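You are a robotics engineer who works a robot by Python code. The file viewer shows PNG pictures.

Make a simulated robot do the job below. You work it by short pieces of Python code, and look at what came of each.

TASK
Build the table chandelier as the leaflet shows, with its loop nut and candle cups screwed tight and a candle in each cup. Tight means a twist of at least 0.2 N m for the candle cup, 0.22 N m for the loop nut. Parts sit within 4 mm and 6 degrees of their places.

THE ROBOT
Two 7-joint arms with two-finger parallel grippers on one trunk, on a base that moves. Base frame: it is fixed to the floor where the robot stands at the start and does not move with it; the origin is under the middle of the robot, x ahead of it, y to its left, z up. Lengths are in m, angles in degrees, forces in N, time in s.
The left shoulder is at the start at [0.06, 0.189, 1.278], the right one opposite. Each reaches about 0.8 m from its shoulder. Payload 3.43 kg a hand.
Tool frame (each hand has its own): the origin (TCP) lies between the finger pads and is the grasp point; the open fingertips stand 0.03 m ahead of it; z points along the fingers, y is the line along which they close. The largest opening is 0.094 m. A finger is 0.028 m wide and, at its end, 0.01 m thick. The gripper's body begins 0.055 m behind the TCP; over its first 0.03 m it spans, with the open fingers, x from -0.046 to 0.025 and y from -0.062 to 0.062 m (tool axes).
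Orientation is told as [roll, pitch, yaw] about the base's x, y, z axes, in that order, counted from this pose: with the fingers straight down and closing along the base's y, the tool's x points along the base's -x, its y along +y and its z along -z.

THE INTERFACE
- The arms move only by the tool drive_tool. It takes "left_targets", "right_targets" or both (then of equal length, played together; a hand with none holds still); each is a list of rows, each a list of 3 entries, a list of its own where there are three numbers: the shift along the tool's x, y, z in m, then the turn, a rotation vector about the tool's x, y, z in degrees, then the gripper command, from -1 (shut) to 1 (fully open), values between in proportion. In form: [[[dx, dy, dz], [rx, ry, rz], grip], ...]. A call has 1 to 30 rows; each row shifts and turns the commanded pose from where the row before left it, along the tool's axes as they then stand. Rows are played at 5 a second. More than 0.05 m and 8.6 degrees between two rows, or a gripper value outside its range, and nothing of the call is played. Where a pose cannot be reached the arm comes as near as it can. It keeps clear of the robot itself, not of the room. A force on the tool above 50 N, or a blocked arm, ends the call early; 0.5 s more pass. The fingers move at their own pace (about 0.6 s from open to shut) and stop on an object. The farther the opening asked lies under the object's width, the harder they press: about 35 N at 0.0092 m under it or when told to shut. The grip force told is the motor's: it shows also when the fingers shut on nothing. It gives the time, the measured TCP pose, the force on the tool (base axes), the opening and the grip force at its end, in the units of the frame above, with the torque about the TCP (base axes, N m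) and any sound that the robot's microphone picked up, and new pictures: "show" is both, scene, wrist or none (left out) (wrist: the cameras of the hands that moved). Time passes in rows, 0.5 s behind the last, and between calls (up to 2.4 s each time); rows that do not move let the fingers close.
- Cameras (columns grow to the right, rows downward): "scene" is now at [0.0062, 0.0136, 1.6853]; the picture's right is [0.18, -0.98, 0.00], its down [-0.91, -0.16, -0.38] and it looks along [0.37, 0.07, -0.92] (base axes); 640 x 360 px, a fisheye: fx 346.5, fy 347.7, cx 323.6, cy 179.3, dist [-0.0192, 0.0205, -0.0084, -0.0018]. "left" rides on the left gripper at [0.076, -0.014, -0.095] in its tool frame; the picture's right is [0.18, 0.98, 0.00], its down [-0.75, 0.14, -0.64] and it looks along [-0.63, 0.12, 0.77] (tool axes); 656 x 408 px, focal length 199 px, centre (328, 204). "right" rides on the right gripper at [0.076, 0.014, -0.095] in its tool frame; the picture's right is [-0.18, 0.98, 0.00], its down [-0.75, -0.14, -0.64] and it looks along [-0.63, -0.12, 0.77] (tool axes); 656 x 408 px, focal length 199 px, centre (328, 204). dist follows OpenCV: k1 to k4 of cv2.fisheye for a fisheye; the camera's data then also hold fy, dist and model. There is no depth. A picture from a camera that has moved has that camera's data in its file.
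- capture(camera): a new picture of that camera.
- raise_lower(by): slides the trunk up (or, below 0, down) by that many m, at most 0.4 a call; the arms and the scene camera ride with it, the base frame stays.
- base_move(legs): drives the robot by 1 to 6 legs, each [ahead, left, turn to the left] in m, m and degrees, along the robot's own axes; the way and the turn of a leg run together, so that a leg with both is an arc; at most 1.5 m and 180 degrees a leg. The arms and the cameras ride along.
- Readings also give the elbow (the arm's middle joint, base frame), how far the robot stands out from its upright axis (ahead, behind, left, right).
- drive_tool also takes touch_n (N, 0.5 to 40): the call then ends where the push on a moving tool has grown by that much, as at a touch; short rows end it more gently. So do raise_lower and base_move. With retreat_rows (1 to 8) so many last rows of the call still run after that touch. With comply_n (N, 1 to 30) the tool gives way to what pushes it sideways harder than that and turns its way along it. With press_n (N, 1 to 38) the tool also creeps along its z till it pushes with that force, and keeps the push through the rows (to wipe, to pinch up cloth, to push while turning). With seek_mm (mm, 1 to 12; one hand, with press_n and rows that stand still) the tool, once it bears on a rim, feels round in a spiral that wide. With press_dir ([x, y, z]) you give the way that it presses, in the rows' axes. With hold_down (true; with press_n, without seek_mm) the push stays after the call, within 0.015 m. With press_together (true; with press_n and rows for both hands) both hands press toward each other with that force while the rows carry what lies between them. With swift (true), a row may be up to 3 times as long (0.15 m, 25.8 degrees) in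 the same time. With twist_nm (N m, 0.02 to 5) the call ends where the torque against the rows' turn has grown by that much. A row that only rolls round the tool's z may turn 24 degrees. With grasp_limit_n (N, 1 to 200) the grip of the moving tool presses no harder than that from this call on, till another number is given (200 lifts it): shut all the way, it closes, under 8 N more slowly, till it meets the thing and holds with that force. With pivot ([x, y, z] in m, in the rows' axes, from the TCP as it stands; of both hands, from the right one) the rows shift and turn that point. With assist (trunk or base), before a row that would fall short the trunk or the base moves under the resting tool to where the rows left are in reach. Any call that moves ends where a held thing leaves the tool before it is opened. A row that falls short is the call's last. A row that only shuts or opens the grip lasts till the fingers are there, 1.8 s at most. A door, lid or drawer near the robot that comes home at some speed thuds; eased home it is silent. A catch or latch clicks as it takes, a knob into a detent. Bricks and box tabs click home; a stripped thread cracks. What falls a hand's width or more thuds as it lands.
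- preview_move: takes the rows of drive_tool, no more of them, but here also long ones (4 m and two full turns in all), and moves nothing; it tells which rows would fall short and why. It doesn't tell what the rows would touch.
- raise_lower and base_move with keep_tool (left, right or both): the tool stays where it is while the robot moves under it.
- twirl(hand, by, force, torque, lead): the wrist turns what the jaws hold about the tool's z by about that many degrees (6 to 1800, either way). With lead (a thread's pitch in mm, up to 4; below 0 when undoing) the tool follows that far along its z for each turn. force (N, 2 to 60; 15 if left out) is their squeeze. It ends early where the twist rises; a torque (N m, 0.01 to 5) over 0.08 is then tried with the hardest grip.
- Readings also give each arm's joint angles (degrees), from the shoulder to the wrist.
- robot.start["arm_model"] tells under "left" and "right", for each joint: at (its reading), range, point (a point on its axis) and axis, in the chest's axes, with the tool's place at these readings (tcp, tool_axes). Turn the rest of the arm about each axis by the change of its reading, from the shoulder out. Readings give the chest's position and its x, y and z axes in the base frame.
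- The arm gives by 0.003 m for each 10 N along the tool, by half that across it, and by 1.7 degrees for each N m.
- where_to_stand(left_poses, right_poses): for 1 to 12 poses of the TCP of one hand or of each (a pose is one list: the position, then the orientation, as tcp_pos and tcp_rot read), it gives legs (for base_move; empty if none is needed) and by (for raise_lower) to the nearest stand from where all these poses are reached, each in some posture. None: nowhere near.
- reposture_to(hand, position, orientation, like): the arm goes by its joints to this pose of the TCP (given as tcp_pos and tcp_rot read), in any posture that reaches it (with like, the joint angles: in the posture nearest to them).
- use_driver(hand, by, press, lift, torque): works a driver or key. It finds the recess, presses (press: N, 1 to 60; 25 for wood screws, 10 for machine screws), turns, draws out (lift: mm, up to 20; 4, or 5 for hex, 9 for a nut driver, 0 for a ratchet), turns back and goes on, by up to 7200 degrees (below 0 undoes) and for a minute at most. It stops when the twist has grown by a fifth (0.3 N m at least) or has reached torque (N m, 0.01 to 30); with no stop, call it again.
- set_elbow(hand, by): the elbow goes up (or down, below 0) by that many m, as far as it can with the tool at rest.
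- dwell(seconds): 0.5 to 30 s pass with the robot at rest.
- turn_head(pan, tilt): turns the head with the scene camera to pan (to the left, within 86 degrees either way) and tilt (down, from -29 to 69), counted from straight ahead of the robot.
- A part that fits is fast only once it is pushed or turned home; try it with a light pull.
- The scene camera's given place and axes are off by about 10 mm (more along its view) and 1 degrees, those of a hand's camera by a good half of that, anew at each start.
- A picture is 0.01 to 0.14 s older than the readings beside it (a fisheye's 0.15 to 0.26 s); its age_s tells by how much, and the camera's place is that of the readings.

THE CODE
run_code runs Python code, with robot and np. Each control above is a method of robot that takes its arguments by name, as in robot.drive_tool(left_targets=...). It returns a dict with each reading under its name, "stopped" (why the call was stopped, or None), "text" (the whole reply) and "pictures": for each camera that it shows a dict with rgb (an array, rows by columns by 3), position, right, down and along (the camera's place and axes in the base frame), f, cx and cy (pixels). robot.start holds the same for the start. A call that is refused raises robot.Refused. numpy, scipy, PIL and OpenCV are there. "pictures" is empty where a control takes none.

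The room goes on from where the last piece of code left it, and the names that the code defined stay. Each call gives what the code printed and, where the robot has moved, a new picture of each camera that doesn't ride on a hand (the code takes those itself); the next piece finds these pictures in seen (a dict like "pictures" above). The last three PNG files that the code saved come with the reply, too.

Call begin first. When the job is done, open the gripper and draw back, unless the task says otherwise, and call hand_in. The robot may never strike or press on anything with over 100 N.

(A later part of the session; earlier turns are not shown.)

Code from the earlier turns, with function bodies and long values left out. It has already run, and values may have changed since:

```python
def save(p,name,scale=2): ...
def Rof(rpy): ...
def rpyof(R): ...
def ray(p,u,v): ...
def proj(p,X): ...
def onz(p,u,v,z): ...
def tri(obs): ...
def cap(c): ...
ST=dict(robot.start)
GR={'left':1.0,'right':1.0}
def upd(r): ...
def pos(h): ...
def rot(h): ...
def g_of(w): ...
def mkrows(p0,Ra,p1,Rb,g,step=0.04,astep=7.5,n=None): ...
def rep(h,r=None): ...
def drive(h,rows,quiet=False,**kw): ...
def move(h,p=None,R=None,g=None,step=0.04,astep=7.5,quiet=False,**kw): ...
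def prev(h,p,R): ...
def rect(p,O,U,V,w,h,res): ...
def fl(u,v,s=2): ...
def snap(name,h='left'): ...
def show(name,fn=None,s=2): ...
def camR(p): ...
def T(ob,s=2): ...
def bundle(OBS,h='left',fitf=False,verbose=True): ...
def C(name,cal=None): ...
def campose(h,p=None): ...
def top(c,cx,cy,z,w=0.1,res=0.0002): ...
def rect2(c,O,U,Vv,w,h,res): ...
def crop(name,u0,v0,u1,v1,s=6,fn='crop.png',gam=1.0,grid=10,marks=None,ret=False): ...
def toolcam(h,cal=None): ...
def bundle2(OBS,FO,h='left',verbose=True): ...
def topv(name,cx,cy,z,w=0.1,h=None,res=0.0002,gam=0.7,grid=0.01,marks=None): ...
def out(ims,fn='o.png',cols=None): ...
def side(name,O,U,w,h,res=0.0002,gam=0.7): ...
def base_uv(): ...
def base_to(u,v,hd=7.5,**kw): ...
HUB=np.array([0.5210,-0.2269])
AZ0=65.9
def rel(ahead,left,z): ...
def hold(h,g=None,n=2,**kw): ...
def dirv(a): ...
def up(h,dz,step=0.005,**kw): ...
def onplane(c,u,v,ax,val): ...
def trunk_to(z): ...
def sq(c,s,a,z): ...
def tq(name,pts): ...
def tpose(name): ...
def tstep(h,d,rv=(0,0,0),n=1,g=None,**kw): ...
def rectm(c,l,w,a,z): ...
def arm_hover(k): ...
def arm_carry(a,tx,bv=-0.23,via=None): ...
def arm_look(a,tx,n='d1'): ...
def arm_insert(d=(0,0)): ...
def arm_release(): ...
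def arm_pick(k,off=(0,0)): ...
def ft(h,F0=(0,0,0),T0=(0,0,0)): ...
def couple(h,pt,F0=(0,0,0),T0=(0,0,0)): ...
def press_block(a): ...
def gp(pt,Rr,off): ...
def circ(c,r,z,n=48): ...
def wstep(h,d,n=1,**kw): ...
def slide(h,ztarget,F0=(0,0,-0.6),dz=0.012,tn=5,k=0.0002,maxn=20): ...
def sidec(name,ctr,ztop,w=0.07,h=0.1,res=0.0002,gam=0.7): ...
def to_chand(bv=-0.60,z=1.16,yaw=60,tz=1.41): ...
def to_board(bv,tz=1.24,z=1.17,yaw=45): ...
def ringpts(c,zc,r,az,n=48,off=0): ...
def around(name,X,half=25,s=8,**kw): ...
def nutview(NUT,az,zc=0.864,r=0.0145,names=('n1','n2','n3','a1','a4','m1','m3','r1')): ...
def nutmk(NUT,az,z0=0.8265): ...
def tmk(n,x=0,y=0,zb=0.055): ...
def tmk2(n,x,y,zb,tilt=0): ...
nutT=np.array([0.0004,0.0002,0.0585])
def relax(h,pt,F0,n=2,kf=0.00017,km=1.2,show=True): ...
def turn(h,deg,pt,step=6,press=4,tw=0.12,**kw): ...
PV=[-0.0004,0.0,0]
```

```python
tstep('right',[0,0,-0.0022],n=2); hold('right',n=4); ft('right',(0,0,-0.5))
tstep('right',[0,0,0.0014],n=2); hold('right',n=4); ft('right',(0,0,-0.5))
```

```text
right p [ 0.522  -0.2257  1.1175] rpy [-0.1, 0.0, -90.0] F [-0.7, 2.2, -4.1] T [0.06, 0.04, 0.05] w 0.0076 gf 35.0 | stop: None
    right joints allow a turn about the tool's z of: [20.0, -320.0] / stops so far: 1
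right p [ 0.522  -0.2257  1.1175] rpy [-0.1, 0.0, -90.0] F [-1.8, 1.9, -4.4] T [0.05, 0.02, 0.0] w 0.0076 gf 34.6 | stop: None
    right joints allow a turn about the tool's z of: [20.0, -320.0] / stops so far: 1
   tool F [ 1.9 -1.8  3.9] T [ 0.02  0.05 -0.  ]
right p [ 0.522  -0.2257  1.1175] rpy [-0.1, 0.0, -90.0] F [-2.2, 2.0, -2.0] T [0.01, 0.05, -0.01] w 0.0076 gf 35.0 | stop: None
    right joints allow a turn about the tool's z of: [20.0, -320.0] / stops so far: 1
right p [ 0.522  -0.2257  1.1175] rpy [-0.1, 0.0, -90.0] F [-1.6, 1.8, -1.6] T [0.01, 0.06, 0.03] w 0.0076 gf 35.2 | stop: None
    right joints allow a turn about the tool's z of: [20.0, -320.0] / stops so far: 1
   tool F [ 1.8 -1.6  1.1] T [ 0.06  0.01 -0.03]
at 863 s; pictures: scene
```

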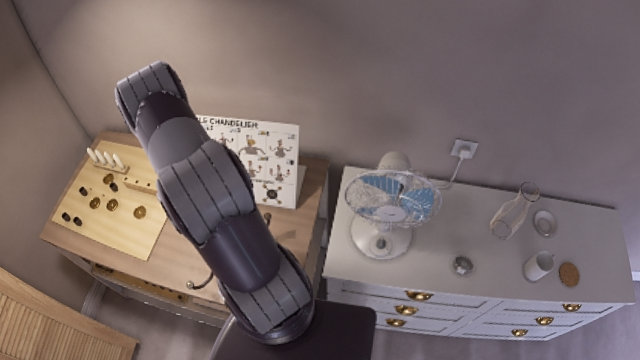

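```python
PV=[-0.0008,0.0,0]
def regrip180(h,pv,wopen=0.062):
    hold(h,g_of(wopen),3,quiet=True)
    drive(h,[[[0,0,0],[0,0,-15],GR[h]]]*12,pivot=[float(x) for x in pv],quiet=True)
    hold(h,-1,4,quiet=True); hold(h,n=3,quiet=True); print('regrip',pos(h),ST[h+'_tcp_rot'],ST[h+'_grip_width'],ST[h+'_finger_force']); ft(h,(0,0,0))
def turnq(h,deg,pv,step,tw,press=4):
    n=int(round(abs(deg)/step)); rows=[[[0,0,0],[0,0,deg/n],GR[h]]]*n
    r=drive(h,rows,twist_nm=tw,pivot=[float(x) for x in pv],press_n=press,quiet=True)
    print('turn',pos(h),ST[h+'_tcp_rot'],ST[h+'_grip_width'],ST[h+'_finger_force'],r['stopped'] or '',[l for l in r['text'].split('\n') if 'sound' in l or 'heard' in l],end=''); ft(h,(0,0,0)); return r
relax('right',nutT,(0,0,-0.5),2,kf=0.00022)
done=False
for s in range(2):
    regrip180('right',PV)
    relax('right',nutT,(0,0,-0.5),2,kf=0.00022,show=False)
    for i in range(2):
        r=turnq('right',90,PV,3,0.15)
        if r['stopped']: done=True;break
        relax('right',nutT,(0,0,-0.5),2,kf=0.00022,show=False)
    if done: break
snap('n18','right'); out([crop(n,270,190,380,340,6,gam=0.7,ret=True) for n in ('n17','n18')])
```

```text
relax F [ 1.5 -1.   1. ] T [0.01 0.04 0.02] [ 0.522  -0.2257  1.1175] [-0.1, 0.0, -90.0]
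   relax F [ 1.6 -1.4  1.3] T [ 0.04  0.04 -0.  ] [ 0.522  -0.2257  1.1175] [-0.1, 0.0, -90.0]
regrip [ 0.521  -0.2283  1.1169] [0.0, -0.1, 89.8] 0.0077 34.7
   tool F [ 0.4 -0.9  1.3] T [-0.   -0.06 -0.03]
turn [ 0.5198 -0.2273  1.1171] [0.0, -0.2, -0.1] 0.0077 34.9  []   tool F [ 0.5 -0.1 -3.5] T [ 0.02 -0.02 -0.  ]
turn [ 0.5215 -0.2269  1.116 ] [0.0, -0.1, -90.2] 0.0077 35.1  []   tool F [-0.4 -0.2 -6.5] T [ 0.03 -0.1  -0.05]
regrip [ 0.5206 -0.2283  1.1134] [0.0, -0.2, 89.9] 0.0079 34.6
   tool F [0.3 2.2 1. ] T [-0.07 -0.02 -0.04]
turn [ 0.5203 -0.2282  1.1131] [0.0, -0.1, -0.3] 0.0079 34.8  []   tool F [-1.6  0.8 -3.9] T [ 0.06  0.03 -0.02]
turn [ 0.5205 -0.2273  1.1135] [0.0, -0.1, -90.2] 0.0079 34.9  []   tool F [-0.  -1.3 -3.2] T [-0.02  0.   -0.05]
at 918 s; pictures: scene, o.png
```

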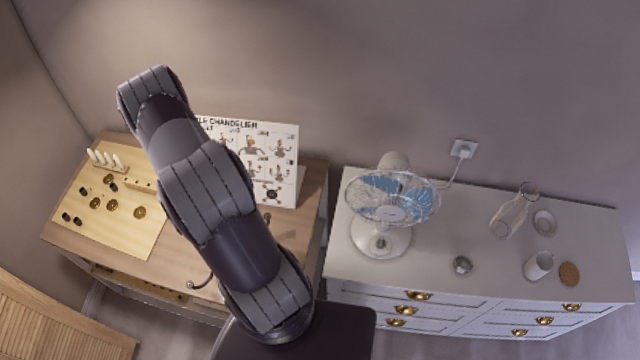

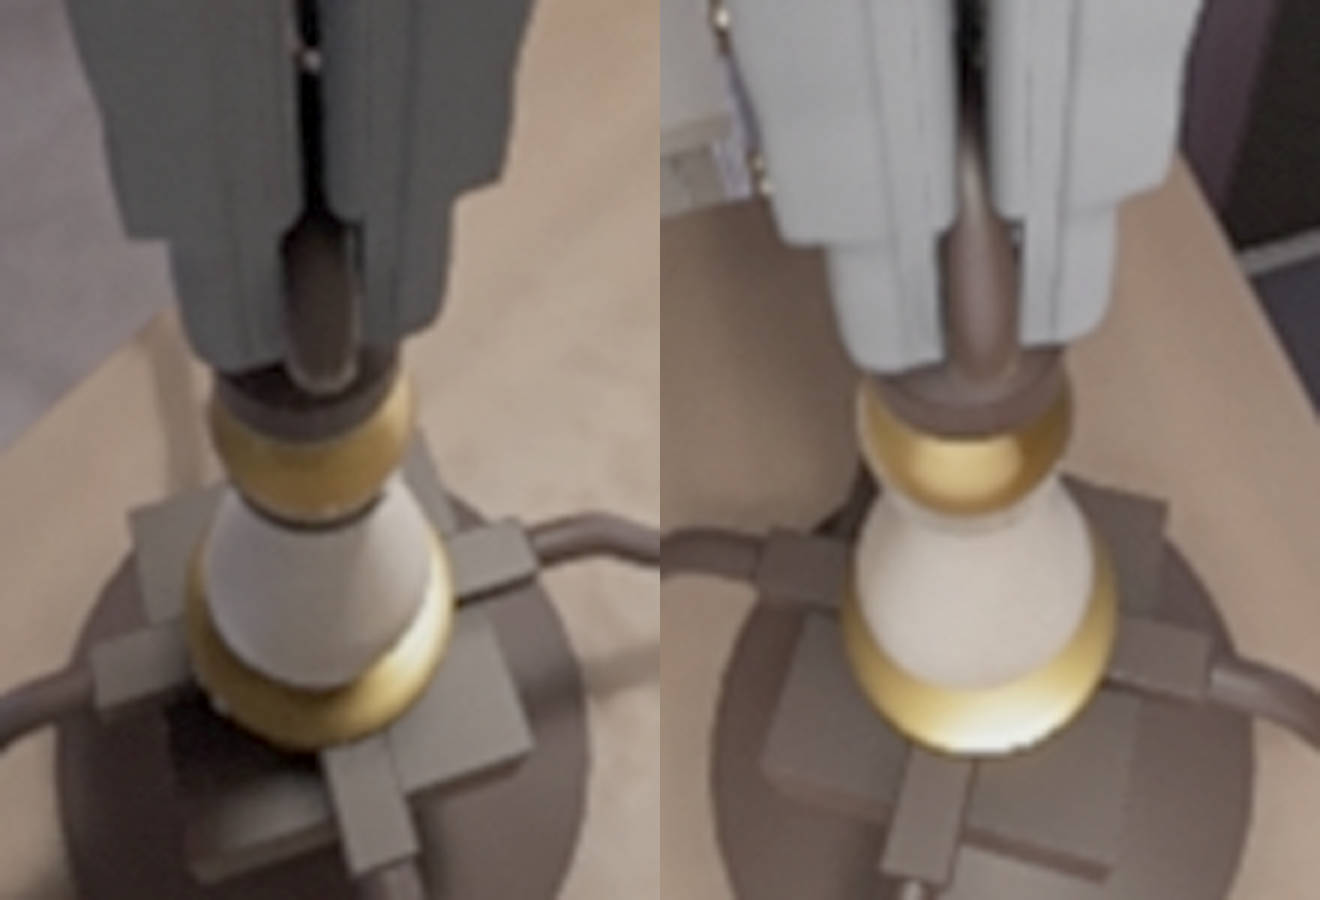

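```python
def regrip180(h,pv,wopen=0.062,lift=0.0012):
    tstep(h,[0,0,-lift],quiet=True)
    hold(h,g_of(wopen),3,quiet=True)
    drive(h,[[[0,0,0],[0,0,-15],GR[h]]]*12,pivot=[float(x) for x in pv],quiet=True)
    hold(h,-1,4,quiet=True); hold(h,n=3,quiet=True); print('regrip',pos(h),ST[h+'_tcp_rot'],ST[h+'_grip_width'],ST[h+'_finger_force'],end=''); ft(h,(0,0,0))
done=False
for s in range(4):
    regrip180('right',PV,lift=0.0025 if s==0 else 0.0013)
    relax('right',nutT,(0,0,-0.5),2,kf=0.00022,show=False)
    for i in range(3):
        r=turnq('right',60,PV,2,0.15)
        if r['stopped']: done=True;break
        relax('right',nutT,(0,0,-0.5),1,kf=0.00022,show=False)
    if done: break
hold('right',n=5); ft('right')
snap('n19','right'); out([crop(n,270,190,380,340,6,gam=0.7,ret=True) for n in ('n18','n19')])
```

```text
regrip [ 0.5207 -0.2294  1.1137] [0.0, -0.4, 89.7] 0.0077 34.9   tool F [ 0.6 -1.9 -2.1] T [ 0.04 -0.05  0.01]
turn [ 0.5196 -0.2282  1.1131] [0.0, -0.3, 29.9] 0.0077 34.3  []   tool F [-0.8 -1.4 -4. ] T [ 0.03  0.03 -0.03]
turn [ 0.5204 -0.2267  1.1126] [0.0, -0.3, -30.2] 0.0077 34.9  []   tool F [-0.1 -0.6 -4. ] T [-0.    0.01 -0.03]
turn [ 0.5214 -0.2277  1.1121] [0.1, -0.2, -89.8] 0.0077 34.7  []   tool F [-0.5  1.2 -3.8] T [-0.11 -0.26 -0.01]
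regrip [ 0.5203 -0.2282  1.1126] [-0.1, 0.1, 89.9] 0.0077 34.1   tool F [ 0.2  0.5 -1.5] T [-0.05  0.01  0.02]
turn [ 0.52   -0.2285  1.1116] [0.0, 0.0, 30.2] 0.0077 35.5  []   tool F [ 0.1 -0.2 -4.2] T [-0.02  0.05 -0.01]
turn [ 0.5205 -0.2267  1.1134] [0.0, 0.0, -30.3] 0.0077 35.3  []   tool F [ 1.7  1.2 -4.7] T [ 0.11  0.02 -0.03]
turn [ 0.5213 -0.2276  1.1117] [0.0, -0.2, -90.3] 0.0077 35.3  []   tool F [-1.   0.3 -3.9] T [ 0.02  0.05 -0.01]
regrip [ 0.5216 -0.2273  1.111 ] [-0.1, -0.2, 89.9] 0.0078 35.3   tool F [-2.6  0.3 -0.7] T [-0.03 -0.06  0.02]
turn [ 0.5215 -0.2273  1.1108] [0.0, -0.2, 29.8] 0.0078 35.4  []   tool F [-1.2 -0.1 -4.3] T [ 0.03  0.05 -0.01]
turn [ 0.5215 -0.2271  1.1106] [0.0, -0.2, -30.2] 0.0078 35.0  []   tool F [-1.3 -1.6 -2.2] T [-0.02  0.15 -0.01]
turn [ 0.5216 -0.227   1.1103] [0.0, 0.1, -90.2] 0.0078 35.1  []   tool F [-0.2 -0.5 -3.6] T [ 0.02 -0.11 -0.05]
regrip [ 0.5215 -0.2282  1.1114] [0.0, 0.0, 89.9] 0.0076 34.6   tool F [-1.4  1.3 -2. ] T [-0.   -0.09 -0.02]
turn [ 0.52   -0.2282  1.1099] [0.0, -0.1, 29.7] 0.0076 34.6  []   tool F [-0.2 -3.  -5.3] T [ 0.04  0.02 -0.01]
turn [ 0.5198 -0.2266  1.1116] [0.0, -0.2, -29.8] 0.0076 34.8  []   tool F [-1.3 -0.3 -4.2] T [ 0.01 -0.14 -0.  ]
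turn [ 0.5212 -0.2273  1.1109] [0.0, -0.2, -90.2] 0.0076 34.9  []   tool F [-0.5  0.8 -3. ] T [ 0.03 -0.02 -0.04]
right p [ 0.5212 -0.2273  1.1109] rpy [0.0, -0.2, -90.3] F [-0.2, 0.1, 3.9] T [-0.04, 0.04, 0.04] w 0.0076 gf 34.9 | stop: None
    right joints allow a turn about the tool's z of: [20.0, -320.0] / stops so far: 1
   tool F [ 0.1 -0.2 -3.9] T [ 0.04 -0.04 -0.04]
at 1044 s; pictures: scene, o.png
```

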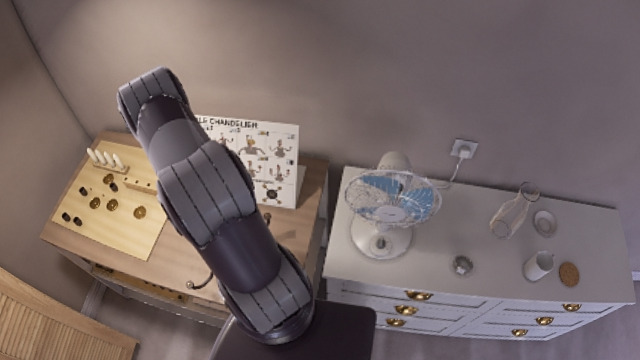

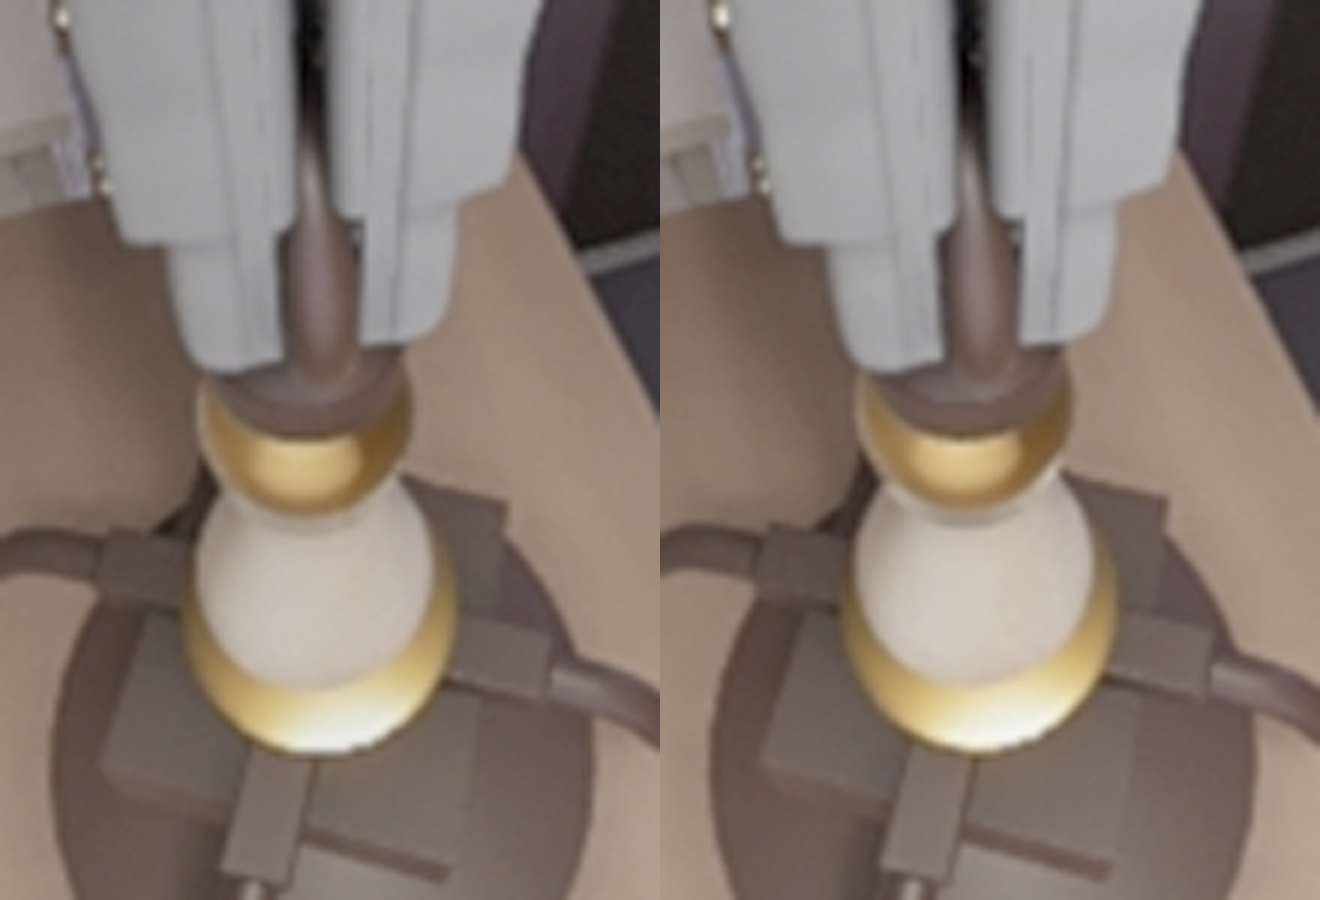

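```python
upd(robot.dwell(seconds=0.5)); rep('right'); print(GR,PV,ST['right_joint angles'])
done=False
for s in range(3):
    regrip180('right',PV,lift=0.0013)
    relax('right',nutT,(0,0,-0.5),2,kf=0.00022,show=False)
    for i in range(3):
        r=turnq('right',60,PV,2,0.15)
        if r['stopped']: done=True;break
        relax('right',nutT,(0,0,-0.5),1,kf=0.00022,show=False)
    if done: break
hold('right',n=5); ft('right')
snap('n20','right'); out([crop(n,270,190,380,340,6,gam=0.7,ret=True) for n in ('n19','n20')])
```

```text
right p [ 0.5212 -0.2273  1.1109] rpy [0.0, -0.2, -90.3] F [1.0, -1.3, 4.2] T [-0.08, 0.0, -0.03] w 0.0076 gf 34.9 | stop: None
{'left': 1.0, 'right': -1} [-0.0008, 0.0, 0] [40.7, 29.4, 39.6, 99.5, -0.7, 11.7, 148.0]
regrip [ 0.5211 -0.2278  1.1105] [-0.1, 0.0, 89.8] 0.0076 35.2   tool F [-2.5  0.  -1.4] T [-0.07 -0.05  0.02]
turn [ 0.5211 -0.2278  1.1103] [0.1, 0.0, 30.0] 0.0076 35.0  []   tool F [-0.8 -2.1 -3.7] T [ 0.   -0.02 -0.09]
turn [ 0.5211 -0.2278  1.1101] [0.1, 0.0, -30.3] 0.0076 35.2  []   tool F [-1.3 -1.1 -3.4] T [ 0.01  0.08 -0.01]
turn [ 0.5206 -0.2274  1.1093] [0.0, 0.2, -90.1] 0.0076 35.1  []   tool F [-2.6  0.  -4.4] T [-0.07 -0.06 -0.05]
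regrip [ 0.52   -0.2281  1.1099] [-0.1, -0.1, 90.0] 0.0078 35.1   tool F [ 0.6 -0.3  0.4] T [-0.01  0.08 -0.01]
turn [ 0.5195 -0.228   1.1098] [0.0, -0.1, 59.6] 0.0078 34.8 stopped in row 17 (right hand): the torque grew by the amount asked; the commanded pose is now the measured one []   tool F [ 1.4  1.7 -1.9] T [-0.03  0.08  0.05]
right p [ 0.5195 -0.228   1.1098] rpy [0.0, -0.1, 59.7] F [-2.9, -0.4, 0.4] T [0.03, 0.05, 0.0] w 0.0078 gf 34.9 | stop: None
    right joints allow a turn about the tool's z of: [170.0, -170.0] / stops so far: 1
   tool F [ 1.8  2.3 -0.4] T [-0.06 -0.    0.  ]
at 1097 s; pictures: scene, o.png
```

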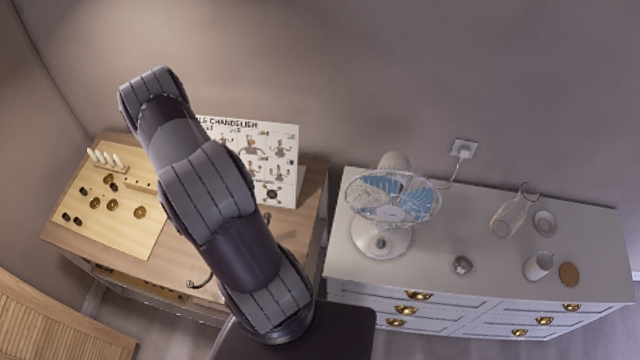

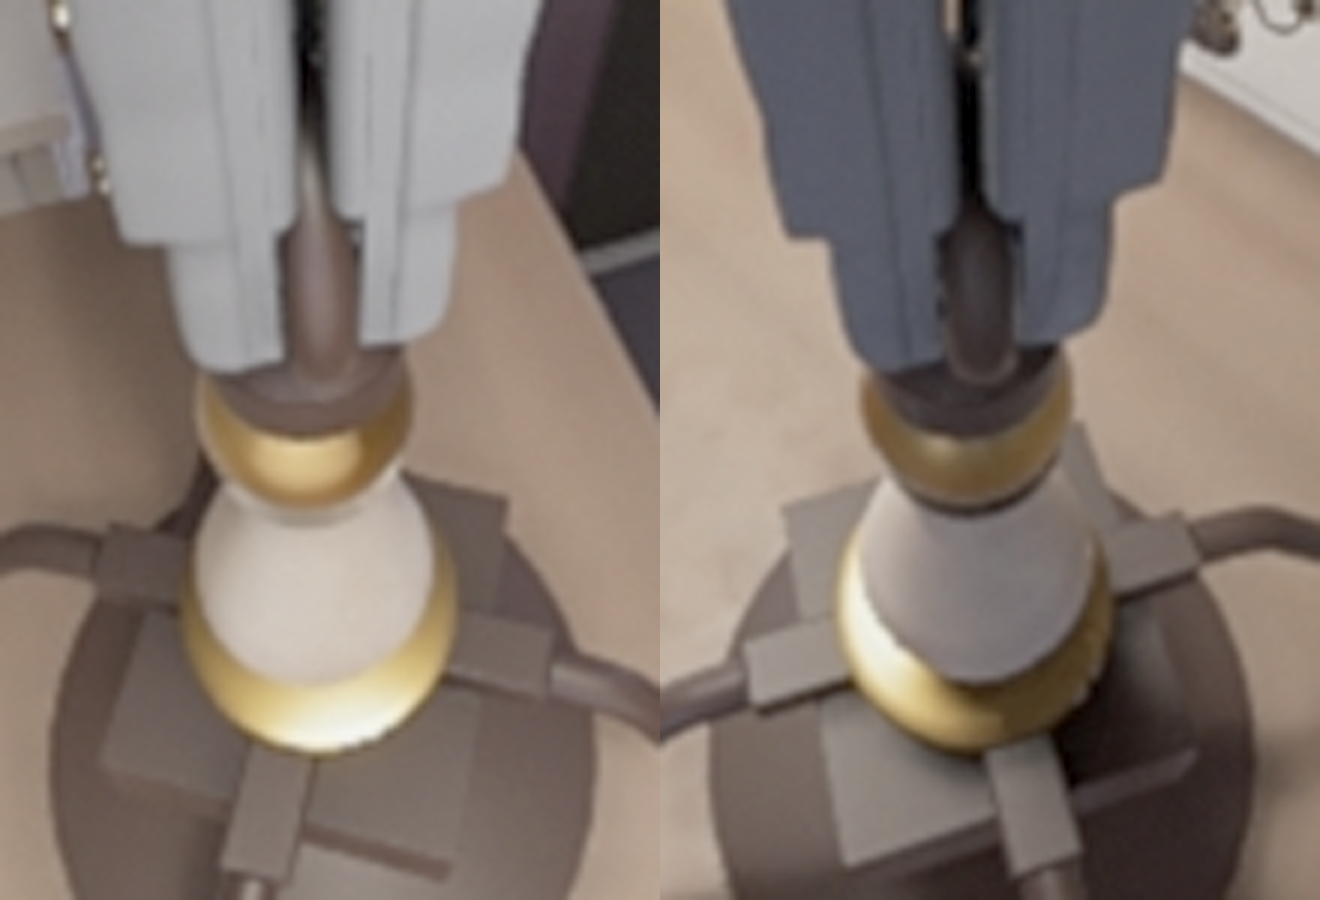

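```python
def tz(h,n=4):
    v=[]
    for i in range(n):
        r=upd(robot.dwell(seconds=0.5)); v.append(r[h+'_ft_torque'][2])
    return float(np.mean(v))
def tighten(h,pv,goal,step=1.0,maxdeg=30):
    tot=0; log=[]
    while tot<maxdeg:
        r=drive(h,[[[0,0,0],[0,0,step],GR[h]]],pivot=[float(x) for x in pv],quiet=True); tot+=step
        t=tz(h,3); extra=[l for l in r['text'].split('\n') if 'sound' in l or 'heard' in l or 'crack' in l or 'click' in l]
        print('%5.1f yaw %.1f Tz %.3f'%(tot,ST[h+'_tcp_rot'][2],t),ST[h+'_contact_force'],ST[h+'_grip_width'],extra or '')
        log.append(t)
        if t>=goal: break
    return log
relax('right',nutT,(0,0,-0.5),2,kf=0.00022)
tstep('right',[0,0,0.001],quiet=True)
print('zero',tz('right'))
log=tighten('right',PV,0.30,1.0,16)
snap('n21','right'); out([crop(n,230,170,420,380,4,gam=0.7,ret=True,marks=[np.array([np.r_[HUB+r_*dirv(AZ0+90*k),0.935] for r_ in (0.03,0.065)]) for k in range(4)]) for n in ('n20','n21')])
```

```text
relax F [ 1.9  3.  -0.3] T [-0.1   0.06 -0.02] [ 0.5195 -0.228   1.1098] [0.0, -0.1, 59.7]
   relax F [ 0.1  0.3 -2.3] T [ 0.02 -0.04  0.02] [ 0.5195 -0.228   1.1098] [0.0, -0.1, 59.7]
zero 0.0
  1.0 yaw 58.8 Tz 0.083 [1.1, -1.5, 4.2] 0.0078 
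  2.0 yaw 57.9 Tz 0.040 [0.8, -2.5, 2.7] 0.0078 
  3.0 yaw 56.7 Tz 0.073 [0.2, -0.1, 3.4] 0.0078 
  4.0 yaw 55.8 Tz 0.070 [0.4, -2.4, 3.0] 0.0078 
  5.0 yaw 54.9 Tz 0.063 [0.6, -2.2, 3.6] 0.0078 
  6.0 yaw 54.1 Tz 0.057 [1.2, -2.4, 4.3] 0.0078 
  7.0 yaw 52.8 Tz 0.063 [1.3, -1.0, 4.0] 0.0078 
  8.0 yaw 51.8 Tz 0.057 [1.2, -2.1, 3.9] 0.0078 
  9.0 yaw 51.0 Tz 0.050 [3.4, -1.8, 3.8] 0.0078 
 10.0 yaw 49.8 Tz 0.047 [4.1, -2.2, 4.6] 0.0078 
 11.0 yaw 48.9 Tz 0.063 [1.1, -2.1, 3.1] 0.0078 
 12.0 yaw 47.7 Tz 0.107 [-0.9, 0.6, 3.2] 0.0078 
 13.0 yaw 46.9 Tz 0.077 [0.1, -1.2, 2.0] 0.0078 
 14.0 yaw 46.1 Tz 0.047 [0.6, -0.7, 4.1] 0.0078 
 15.0 yaw 44.8 Tz 0.097 [-0.7, -0.4, 4.3] 0.0078 
 16.0 yaw 44.0 Tz 0.073 [-0.3, -1.0, 3.5] 0.0078
at 1133 s; pictures: scene, o.png
```

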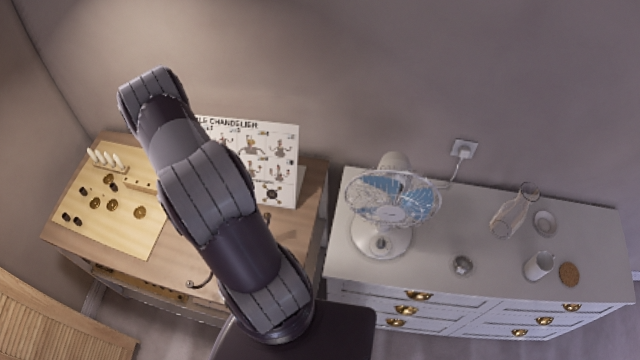

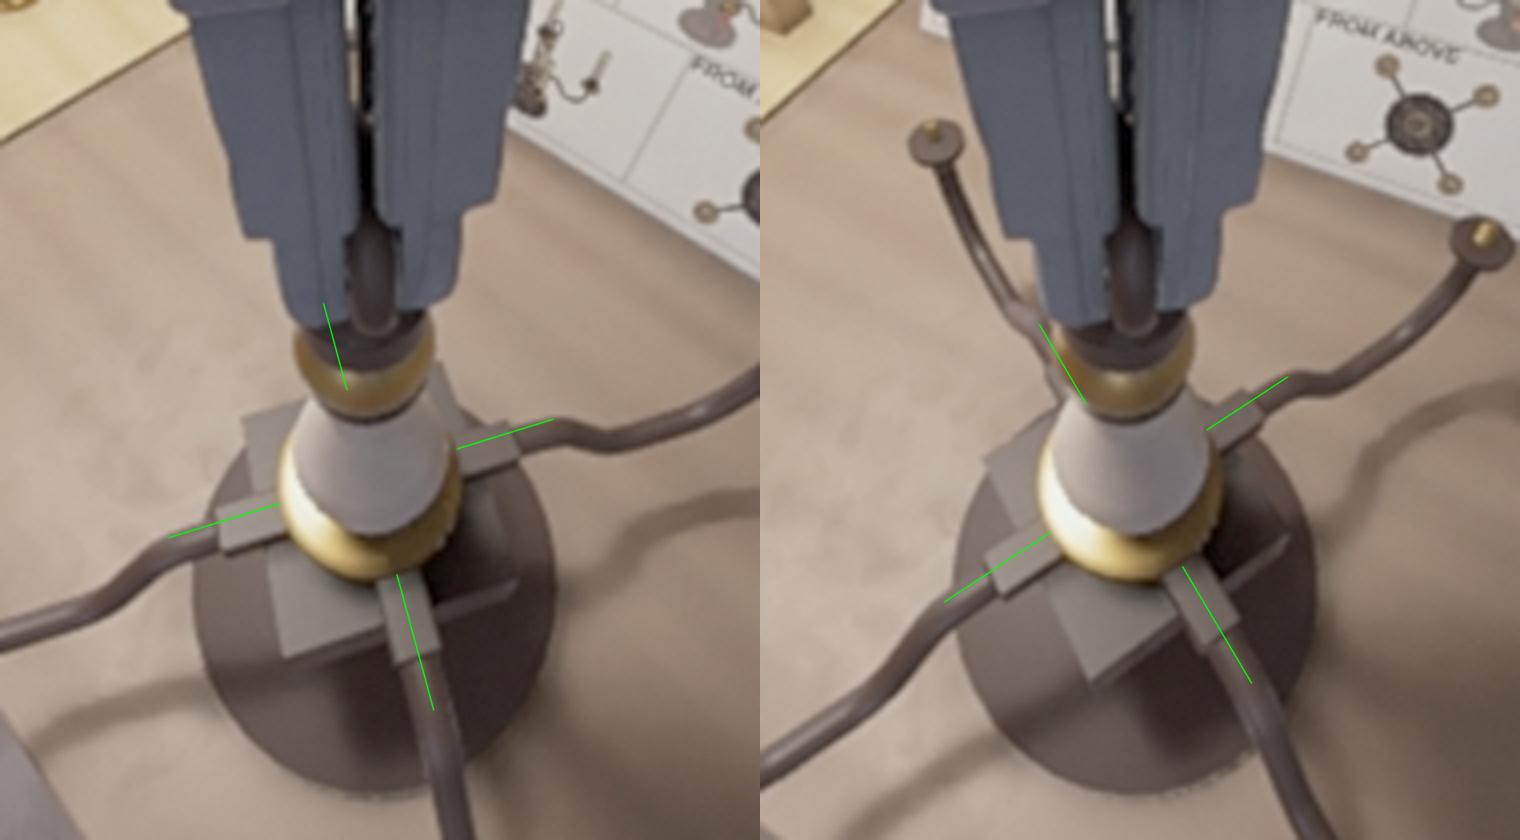

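```python
log=tighten('right',PV,0.30,3.0,75)
snap('n22','right'); out([crop(n,230,170,420,380,4,gam=0.7,ret=True,marks=[np.array([np.r_[HUB+r_*dirv(AZ0+90*k),0.935] for r_ in (0.03,0.065)]) for k in range(4)]) for n in ('n22',)])
```

```text
3.0 yaw 40.7 Tz 0.073 [-0.3, -0.2, 3.5] 0.0078 
  6.0 yaw 37.9 Tz 0.083 [-0.8, -0.4, 3.5] 0.0078 
  9.0 yaw 34.9 Tz 0.120 [-0.4, -0.6, 2.9] 0.0078 
 12.0 yaw 31.9 Tz 0.080 [1.3, 0.0, 4.0] 0.0078 
 15.0 yaw 28.9 Tz 0.073 [-0.2, 0.0, 4.6] 0.0078 
 18.0 yaw 26.0 Tz 0.077 [1.3, -0.9, 3.9] 0.0078 
 21.0 yaw 22.7 Tz 0.070 [-0.4, 0.3, 4.1] 0.0078 
 24.0 yaw 20.0 Tz 0.070 [0.4, 0.1, 4.0] 0.0078 
 27.0 yaw 16.9 Tz 0.070 [-0.1, 0.4, 3.7] 0.0078 
 30.0 yaw 13.9 Tz 0.090 [-0.5, 0.4, 5.0] 0.0078 
 33.0 yaw 10.8 Tz 0.100 [0.5, -0.1, 1.1] 0.0078 
 36.0 yaw 8.0 Tz 0.083 [-0.4, -0.5, 1.2] 0.0078 
 39.0 yaw 4.9 Tz 0.127 [0.4, -1.8, 2.8] 0.0078 
 42.0 yaw 2.6 Tz 0.343 [0.8, -1.2, 4.0] 0.0078
at 1161 s; pictures: scene, o.png
```

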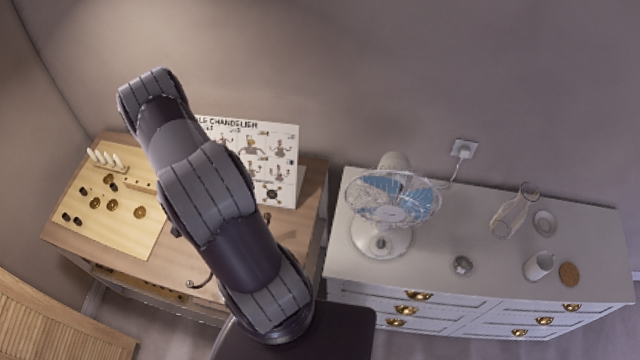

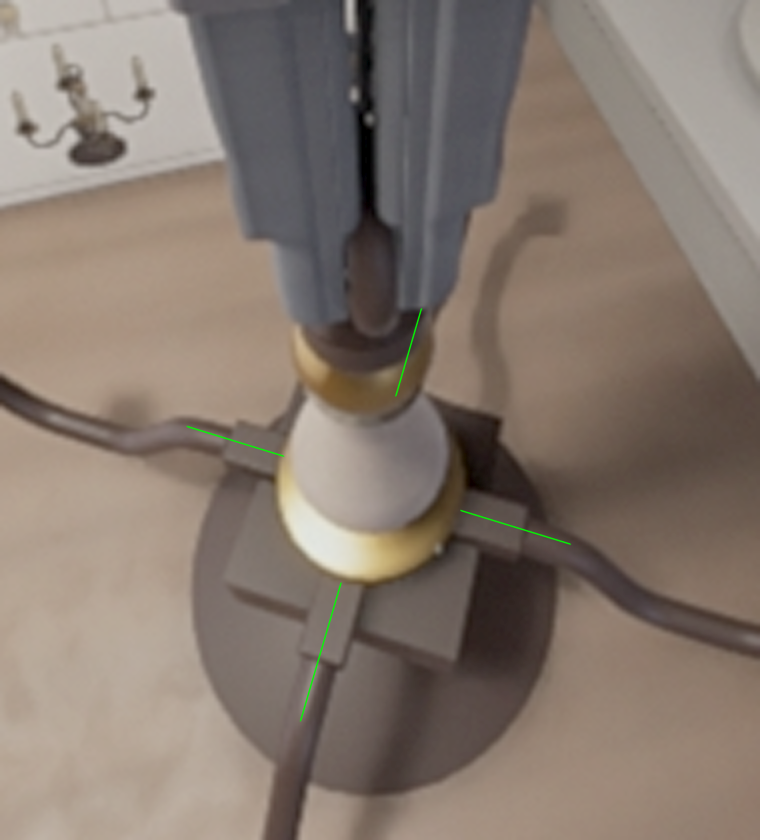

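```python
print('held',tz('right',5))
log=tighten('right',PV,0.39,0.6,1.8)
print('held',tz('right',6))
snap('n23','right')
out([crop(n,230,170,420,380,4,gam=0.7,ret=True,marks=[np.array([np.r_[HUB+r_*dirv(AZ0+90*k),0.935] for r_ in (0.03,0.065)]) for k in range(4)]) for n in ('n22','n23')])
```

```text
held 0.306
  0.6 yaw 2.2 Tz 0.630 [2.7, 1.4, 4.3] 0.0078 
held 0.5833333333333333
at 1169 s; pictures: scene, o.png
```

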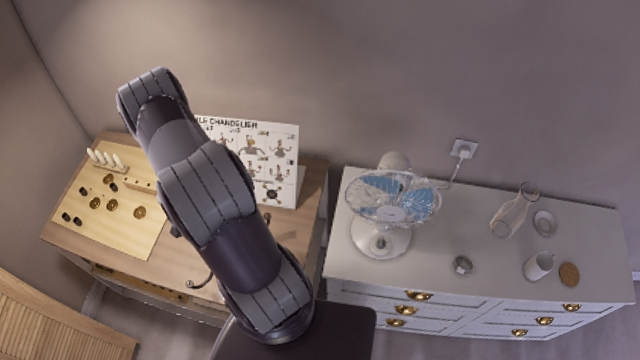

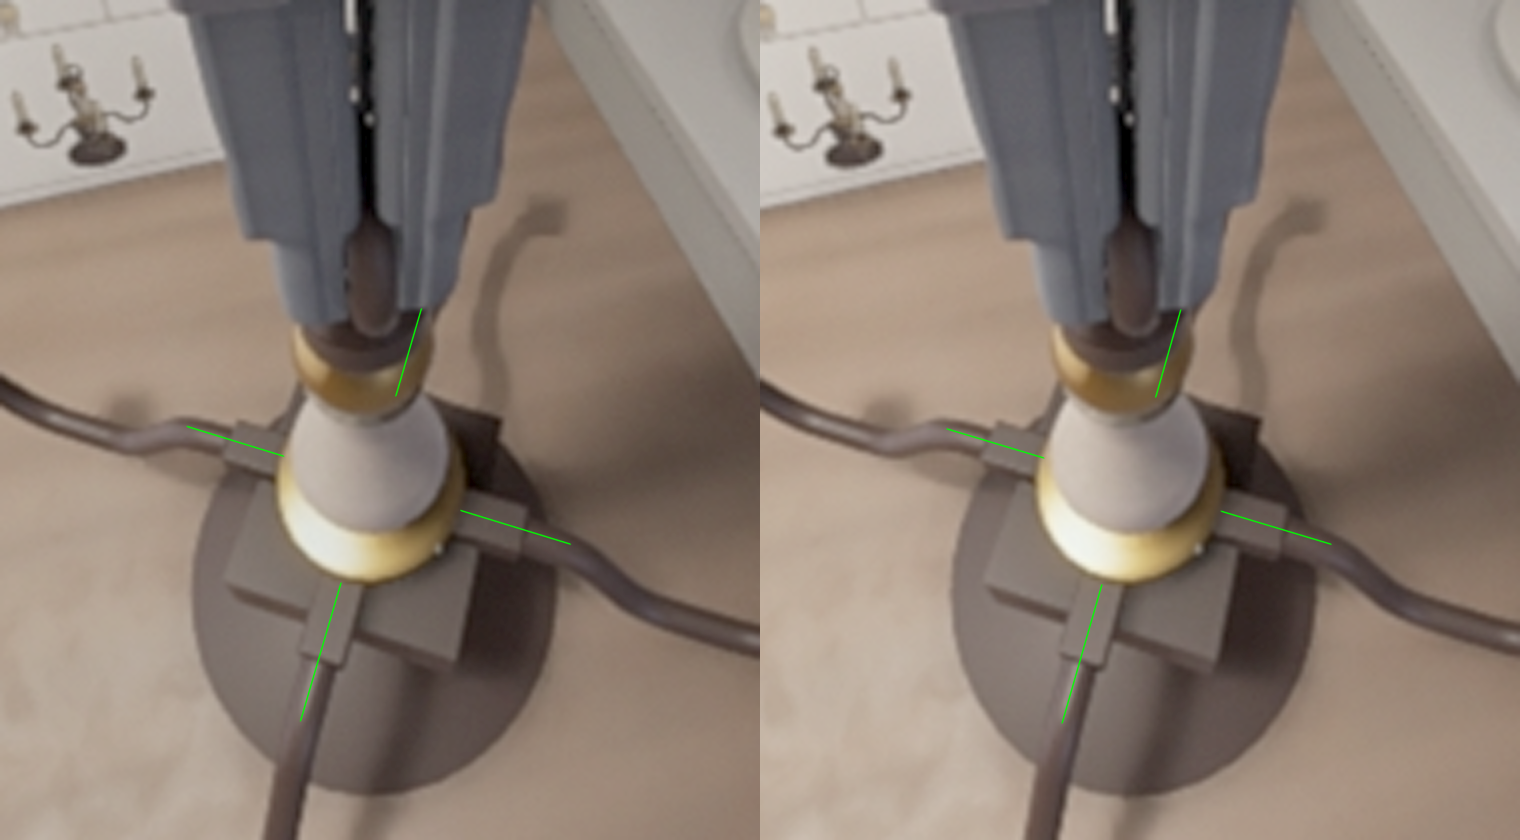

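```python
tstep('right',[0,0,-0.001],rv=(0,0,-0.6),pivot=PV,quiet=True)
hold('right',g_of(0.05),3)
up('right',0.05,0.01,touch_n=5)
hold('right',1,3,quiet=True)
move('right',np.r_[HUB+0.03*dirv(20),1.165],[0,0,20],quiet=True); snap('s1','right')
move('right',np.r_[HUB+0.03*dirv(110),1.165],[0,0,110],quiet=True); snap('s2','right')
move('right',np.r_[HUB+0.03*dirv(200),1.165],[0,0,200],quiet=True); snap('s3','right')
move('right',np.r_[HUB,1.165],[0,0,110],quiet=True);move('right',np.r_[HUB,1.165],[0,0,20],quiet=True)
move('right',np.r_[HUB+0.03*dirv(-70),1.165],[0,0,-70],quiet=True); snap('s4','right')
STUD={k:HUB+0.158*dirv(AZ0+90*i) for i,k in enumerate('ABCD')}
def vis(n,X,m=20):
    uv=proj(C(n),X); return m<uv[0]<656-m and 150<uv[1]<408-m
ims=[]
for k in 'ABCD':
    for n in ('s1','s2','s3','s4'):
        ims.append(topv(n,STUD[k][0],STUD[k][1],0.943,0.05,res=0.00016,marks=[circ(STUD[k],0.012,0),np.r_[STUD[k],0]]))
out(ims,cols=4)
```

```text
right p [ 0.5191 -0.227   1.1101] rpy [0.1, -0.2, 1.8] F [0.3, -0.2, 0.0] T [0.0, 0.01, 0.02] w 0.0501 gf 0.1 | stop: None
    right joints allow a turn about the tool's z of: [110.0, -230.0] / stops so far: 1
right p [ 0.5198 -0.2283  1.1604] rpy [0.1, -0.2, 1.8] F [0.8, -0.4, 0.4] T [0.01, 0.03, 0.02] w 0.0501 gf 0.1 | stop: None
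    right joints allow a turn about the tool's z of: [110.0, -220.0] / stops so far: 1
at 1191 s; pictures: scene, o.png
```

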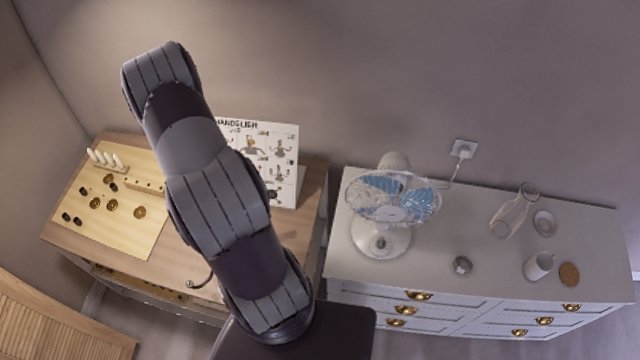

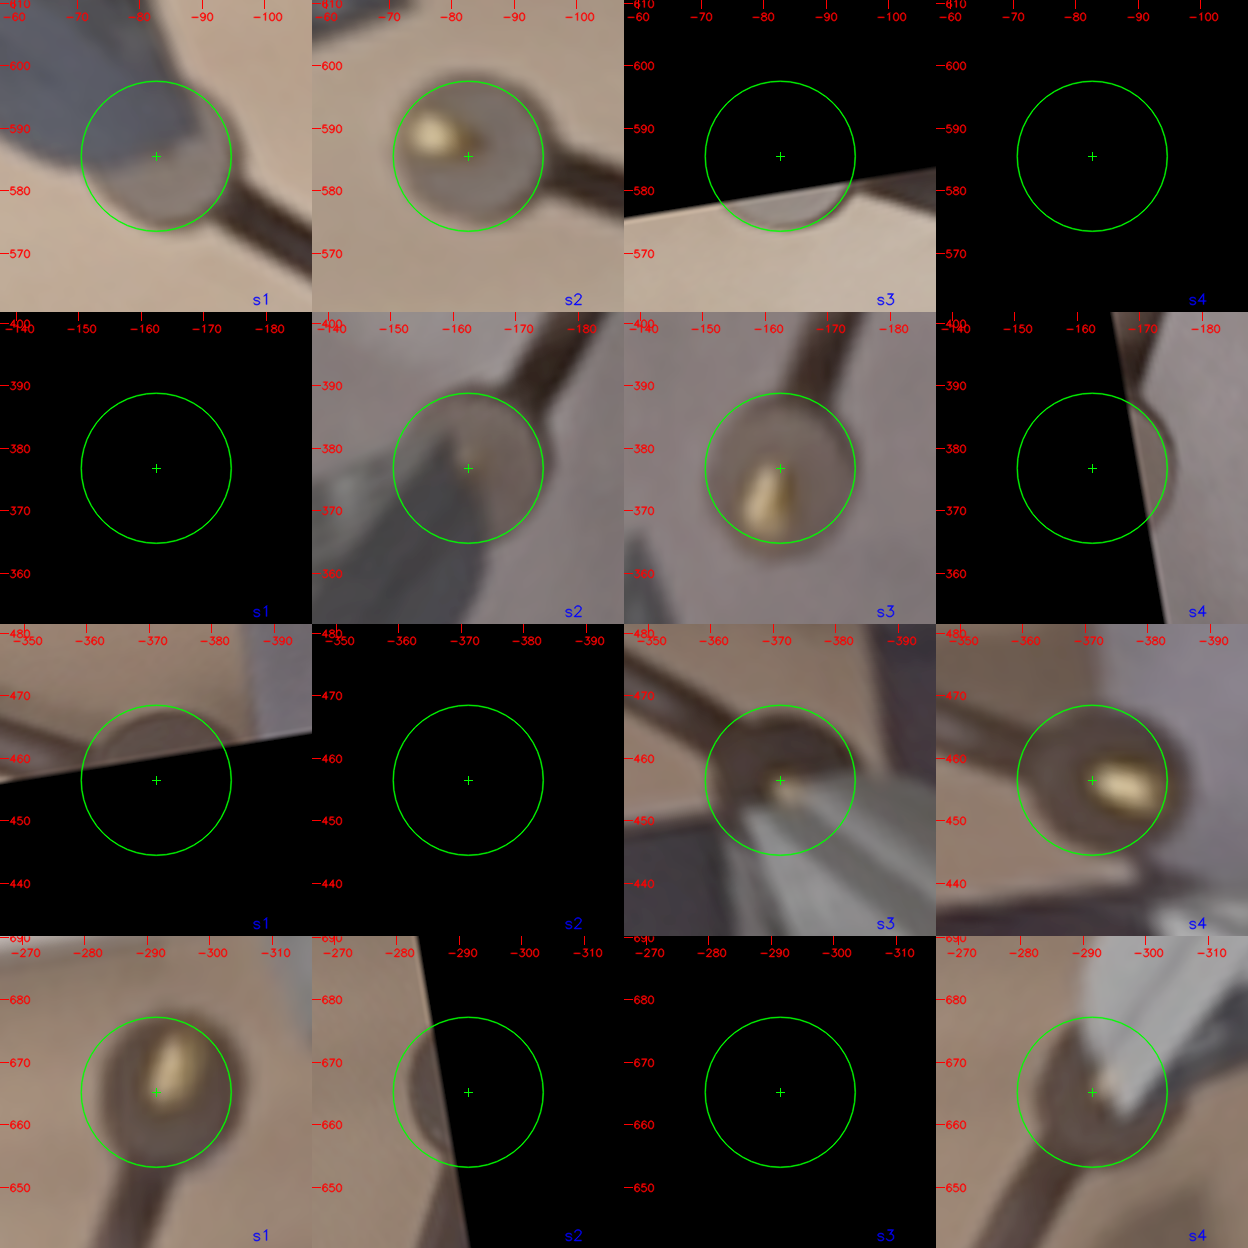

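```python
STUD={'A':np.array([0.5865,-0.0838]),'B':np.array([0.376,-0.1635]),'C':np.array([0.4555,-0.3728]),'D':np.array([0.665,-0.2938])}
AZ={k:AZ0+90*i for i,k in enumerate('ABCD')}
def ymove(p,yaw,h='right',**kw):
    "move with yaw unwrapped along the wrist's free way"
    y0=ST[h+'_tcp_rot'][2]; j=ST[h+'_joint angles']; hd=ST['robot x, y, heading'][2]
    d0=hd-j[0]; cur=d0-j[6]; cur=y0+360*round((cur-y0)/360)
    sh=rel(0.06,-0.189,0)[:2]; d1=np.degrees(np.arctan2(p[1]-sh[1],p[0]-sh[0])); d1+=360*round((d0-d1)/360)
    tgt=yaw+360*round((d1-yaw)/360)
    assert abs(tgt-d1)<168,('wrist',tgt,d1)
    n=int(abs(tgt-cur)//150)+1; p0=pos(h)
    for i in range(1,n+1):
        r=move(h,p0+(np.array(p)-p0)*i/n,[0,0,cur+(tgt-cur)*i/n],**kw)
        if r['stopped']: break
    return r
def look2(k,yaws):
    ymove(np.r_[STUD[k],1.165],yaws[0],quiet=True)
    for i,y in enumerate(yaws):
        ymove(np.r_[STUD[k],1.01],y,quiet=True,step=0.03); snap('s%s%d'%(k,i),'right')
    ymove(np.r_[STUD[k],1.165],yaws[1],quiet=True)
def look2(k,yaws):
    ymove(np.r_[STUD[k],1.165],yaws[0],quiet=True)
    for i,y in enumerate(yaws):
        if i: ymove(np.r_[STUD[k],1.05],yaws[0],quiet=True); ymove(np.r_[STUD[k],1.05],y,quiet=True)
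        ymove(np.r_[STUD[k],1.005],y,quiet=True,step=0.03); snap('s%s%d'%(k,i),'right'); rep('right')
    ymove(np.r_[STUD[k],1.165],yaws[1],quiet=True)
trunk_to(1.39)
look2('D',(-114,66)); look2('A',(-24,156)); look2('B',(66,-70+270))
base_to(0.086,-0.78,97.5)
look2('C',(156,-24))
for z in (0.943,):
    out([topv('s%s%d'%(k,i),STUD[k][0],STUD[k][1],z,0.04,res=0.0001,marks=[circ(STUD[k],0.012,0),np.r_[STUD[k],0]]) for i in (0,1) for k in 'ABCD'],cols=4)
```

```text
right p [ 0.6651 -0.291   1.0036] rpy [-0.1, -0.1, -113.9] F [-0.6, 0.0, -0.8] T [0.01, -0.02, -0.01] w 0.0942 gf 0.0 | stop: None
right p [ 0.6647 -0.2935  1.0031] rpy [-0.4, 0.0, 65.7] F [0.2, 0.5, 1.1] T [-0.03, 0.0, -0.01] w 0.0942 gf 0.1 | stop: None
right p [ 0.5874 -0.0844  1.0033] rpy [0.0, 0.2, -24.3] F [0.1, 0.1, -0.4] T [-0.02, 0.0, -0.02] w 0.0942 gf 0.0 | stop: None
right p [ 0.5869 -0.0834  1.0041] rpy [0.0, 0.1, 155.8] F [0.3, 0.4, -0.1] T [0.0, -0.02, 0.0] w 0.0942 gf 0.1 | stop: None
right p [ 0.3758 -0.1626  1.0053] rpy [0.0, 0.1, 66.3] F [0.0, 0.8, 1.7] T [-0.01, -0.01, -0.01] w 0.0942 gf 0.1 | stop: None
right p [ 0.3774 -0.1654  1.0046] rpy [0.0, 0.0, -160.0] F [0.2, 0.5, 0.3] T [-0.01, 0.01, 0.01] w 0.0942 gf 0.1 | stop: None
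base [ 0.0847 -0.7831 97.7   ] None chest z 1.3913
right p [ 0.4552 -0.3708  1.0038] rpy [-0.2, 0.2, 155.8] F [1.1, -0.5, 0.2] T [-0.03, 0.0, 0.02] w 0.0942 gf 0.0 | stop: None
right p [ 0.4554 -0.3715  1.0054] rpy [-0.2, 0.0, -23.7] F [0.4, -0.2, 0.4] T [-0.02, 0.03, -0.03] w 0.0942 gf 0.1 | stop: None
at 1250 s; pictures: scene, o.png
```

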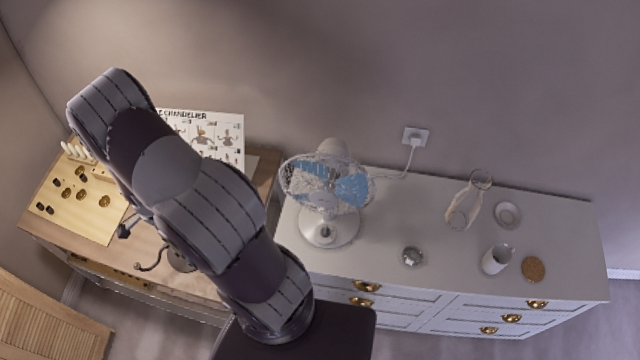

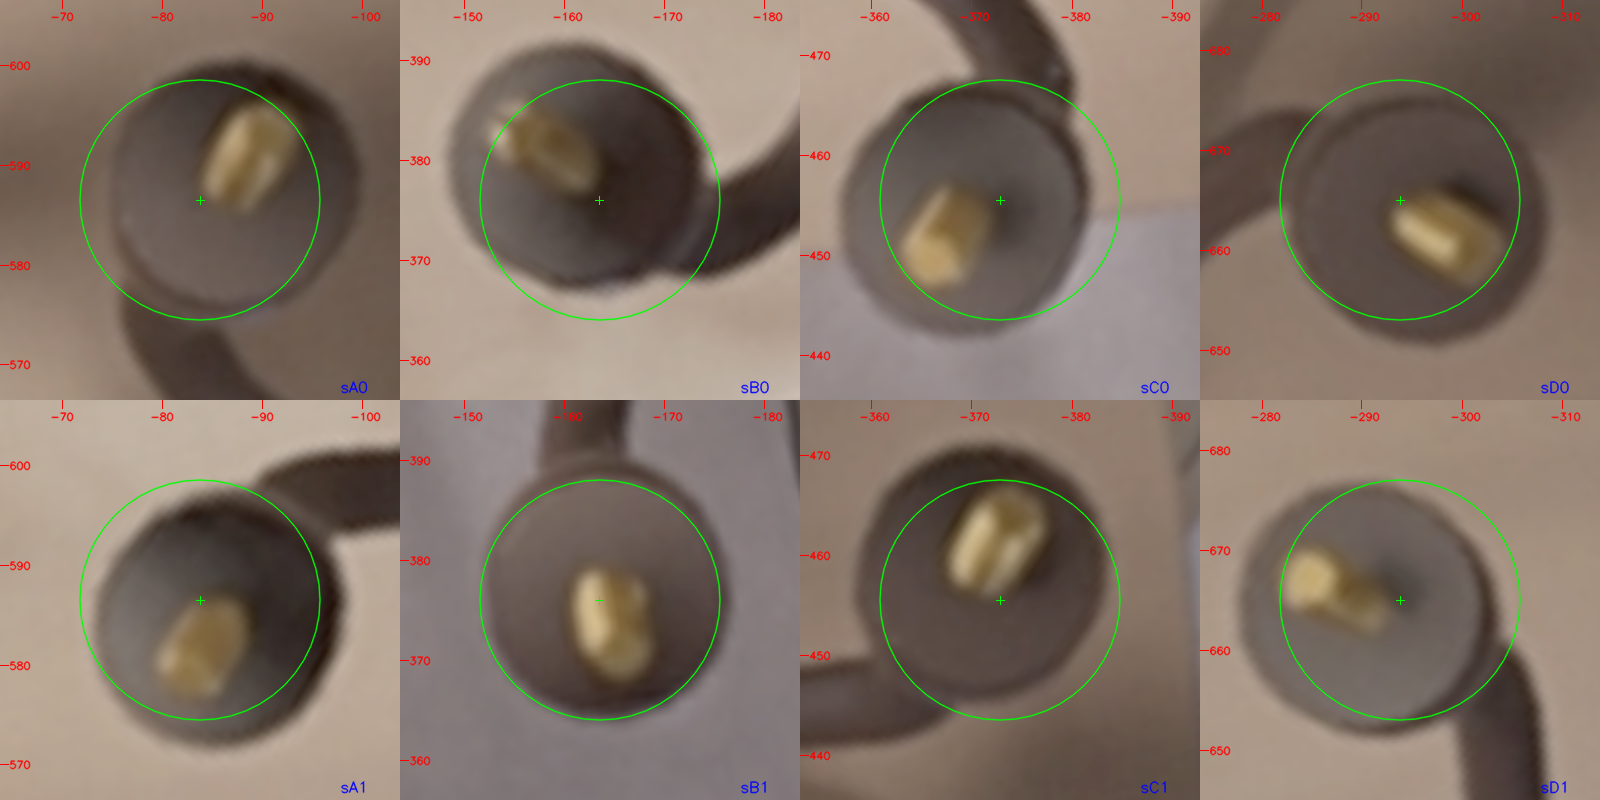

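```python
print(ST.keys())
print(pos('right'),rot('right'))
```

```text
dict_keys(['stopped', 'text', 'clock', 'left_tcp_pos', 'left_tcp_rot', 'left_contact_force', 'left_ft_torque', 'left_grip_width', 'left_finger_force', 'left_joint angles', 'left_elbow', 'right_tcp_pos', 'right_tcp_rot', 'right_contact_force', 'right_ft_torque', 'right_grip_width', 'right_finger_force', 'right_joint angles', 'right_elbow', 'trunk travel left (down, up)', 'robot x, y, heading', 'stands out', 'chest position', 'chest axes', 'head pan, tilt', 'pictures', 'arm_model', "right joints allow a turn about the tool's z of", "left joints allow a turn about the tool's z of", 'left_mean force', 'right_mean force', 'left hand out of reach, approached as far as the arm can', 'right hand out of reach, approached as far as the arm can', 'stopped in row 7 (left hand)', 'the left tool went since the first touch', 'stopped in row 3 (left hand)', 'stopped in row 10 (left hand)', 'stopped in row 9 (left hand)', 'stopped in row 6 (left hand)', 'stopped in row 4 (left hand)', 'stops so far', 'stopped in leg 1', 'stopped in row 11 (right hand)', 'stopped in row 8 (right hand)', 'stopped in row 13 (right hand)', 'stopped in row 7 (right hand)', 'stopped in row 6 (right hand)', 'stopped in row 17 (right hand)'])
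[ 0.4564 -0.3744  1.1671] [[-0.9121  0.4099  0.0014]
 [ 0.4099  0.9121  0.0032]
 [ 0.      0.0035 -1.    ]]
at 1250 s; pictures: none, as the robot has not moved
```

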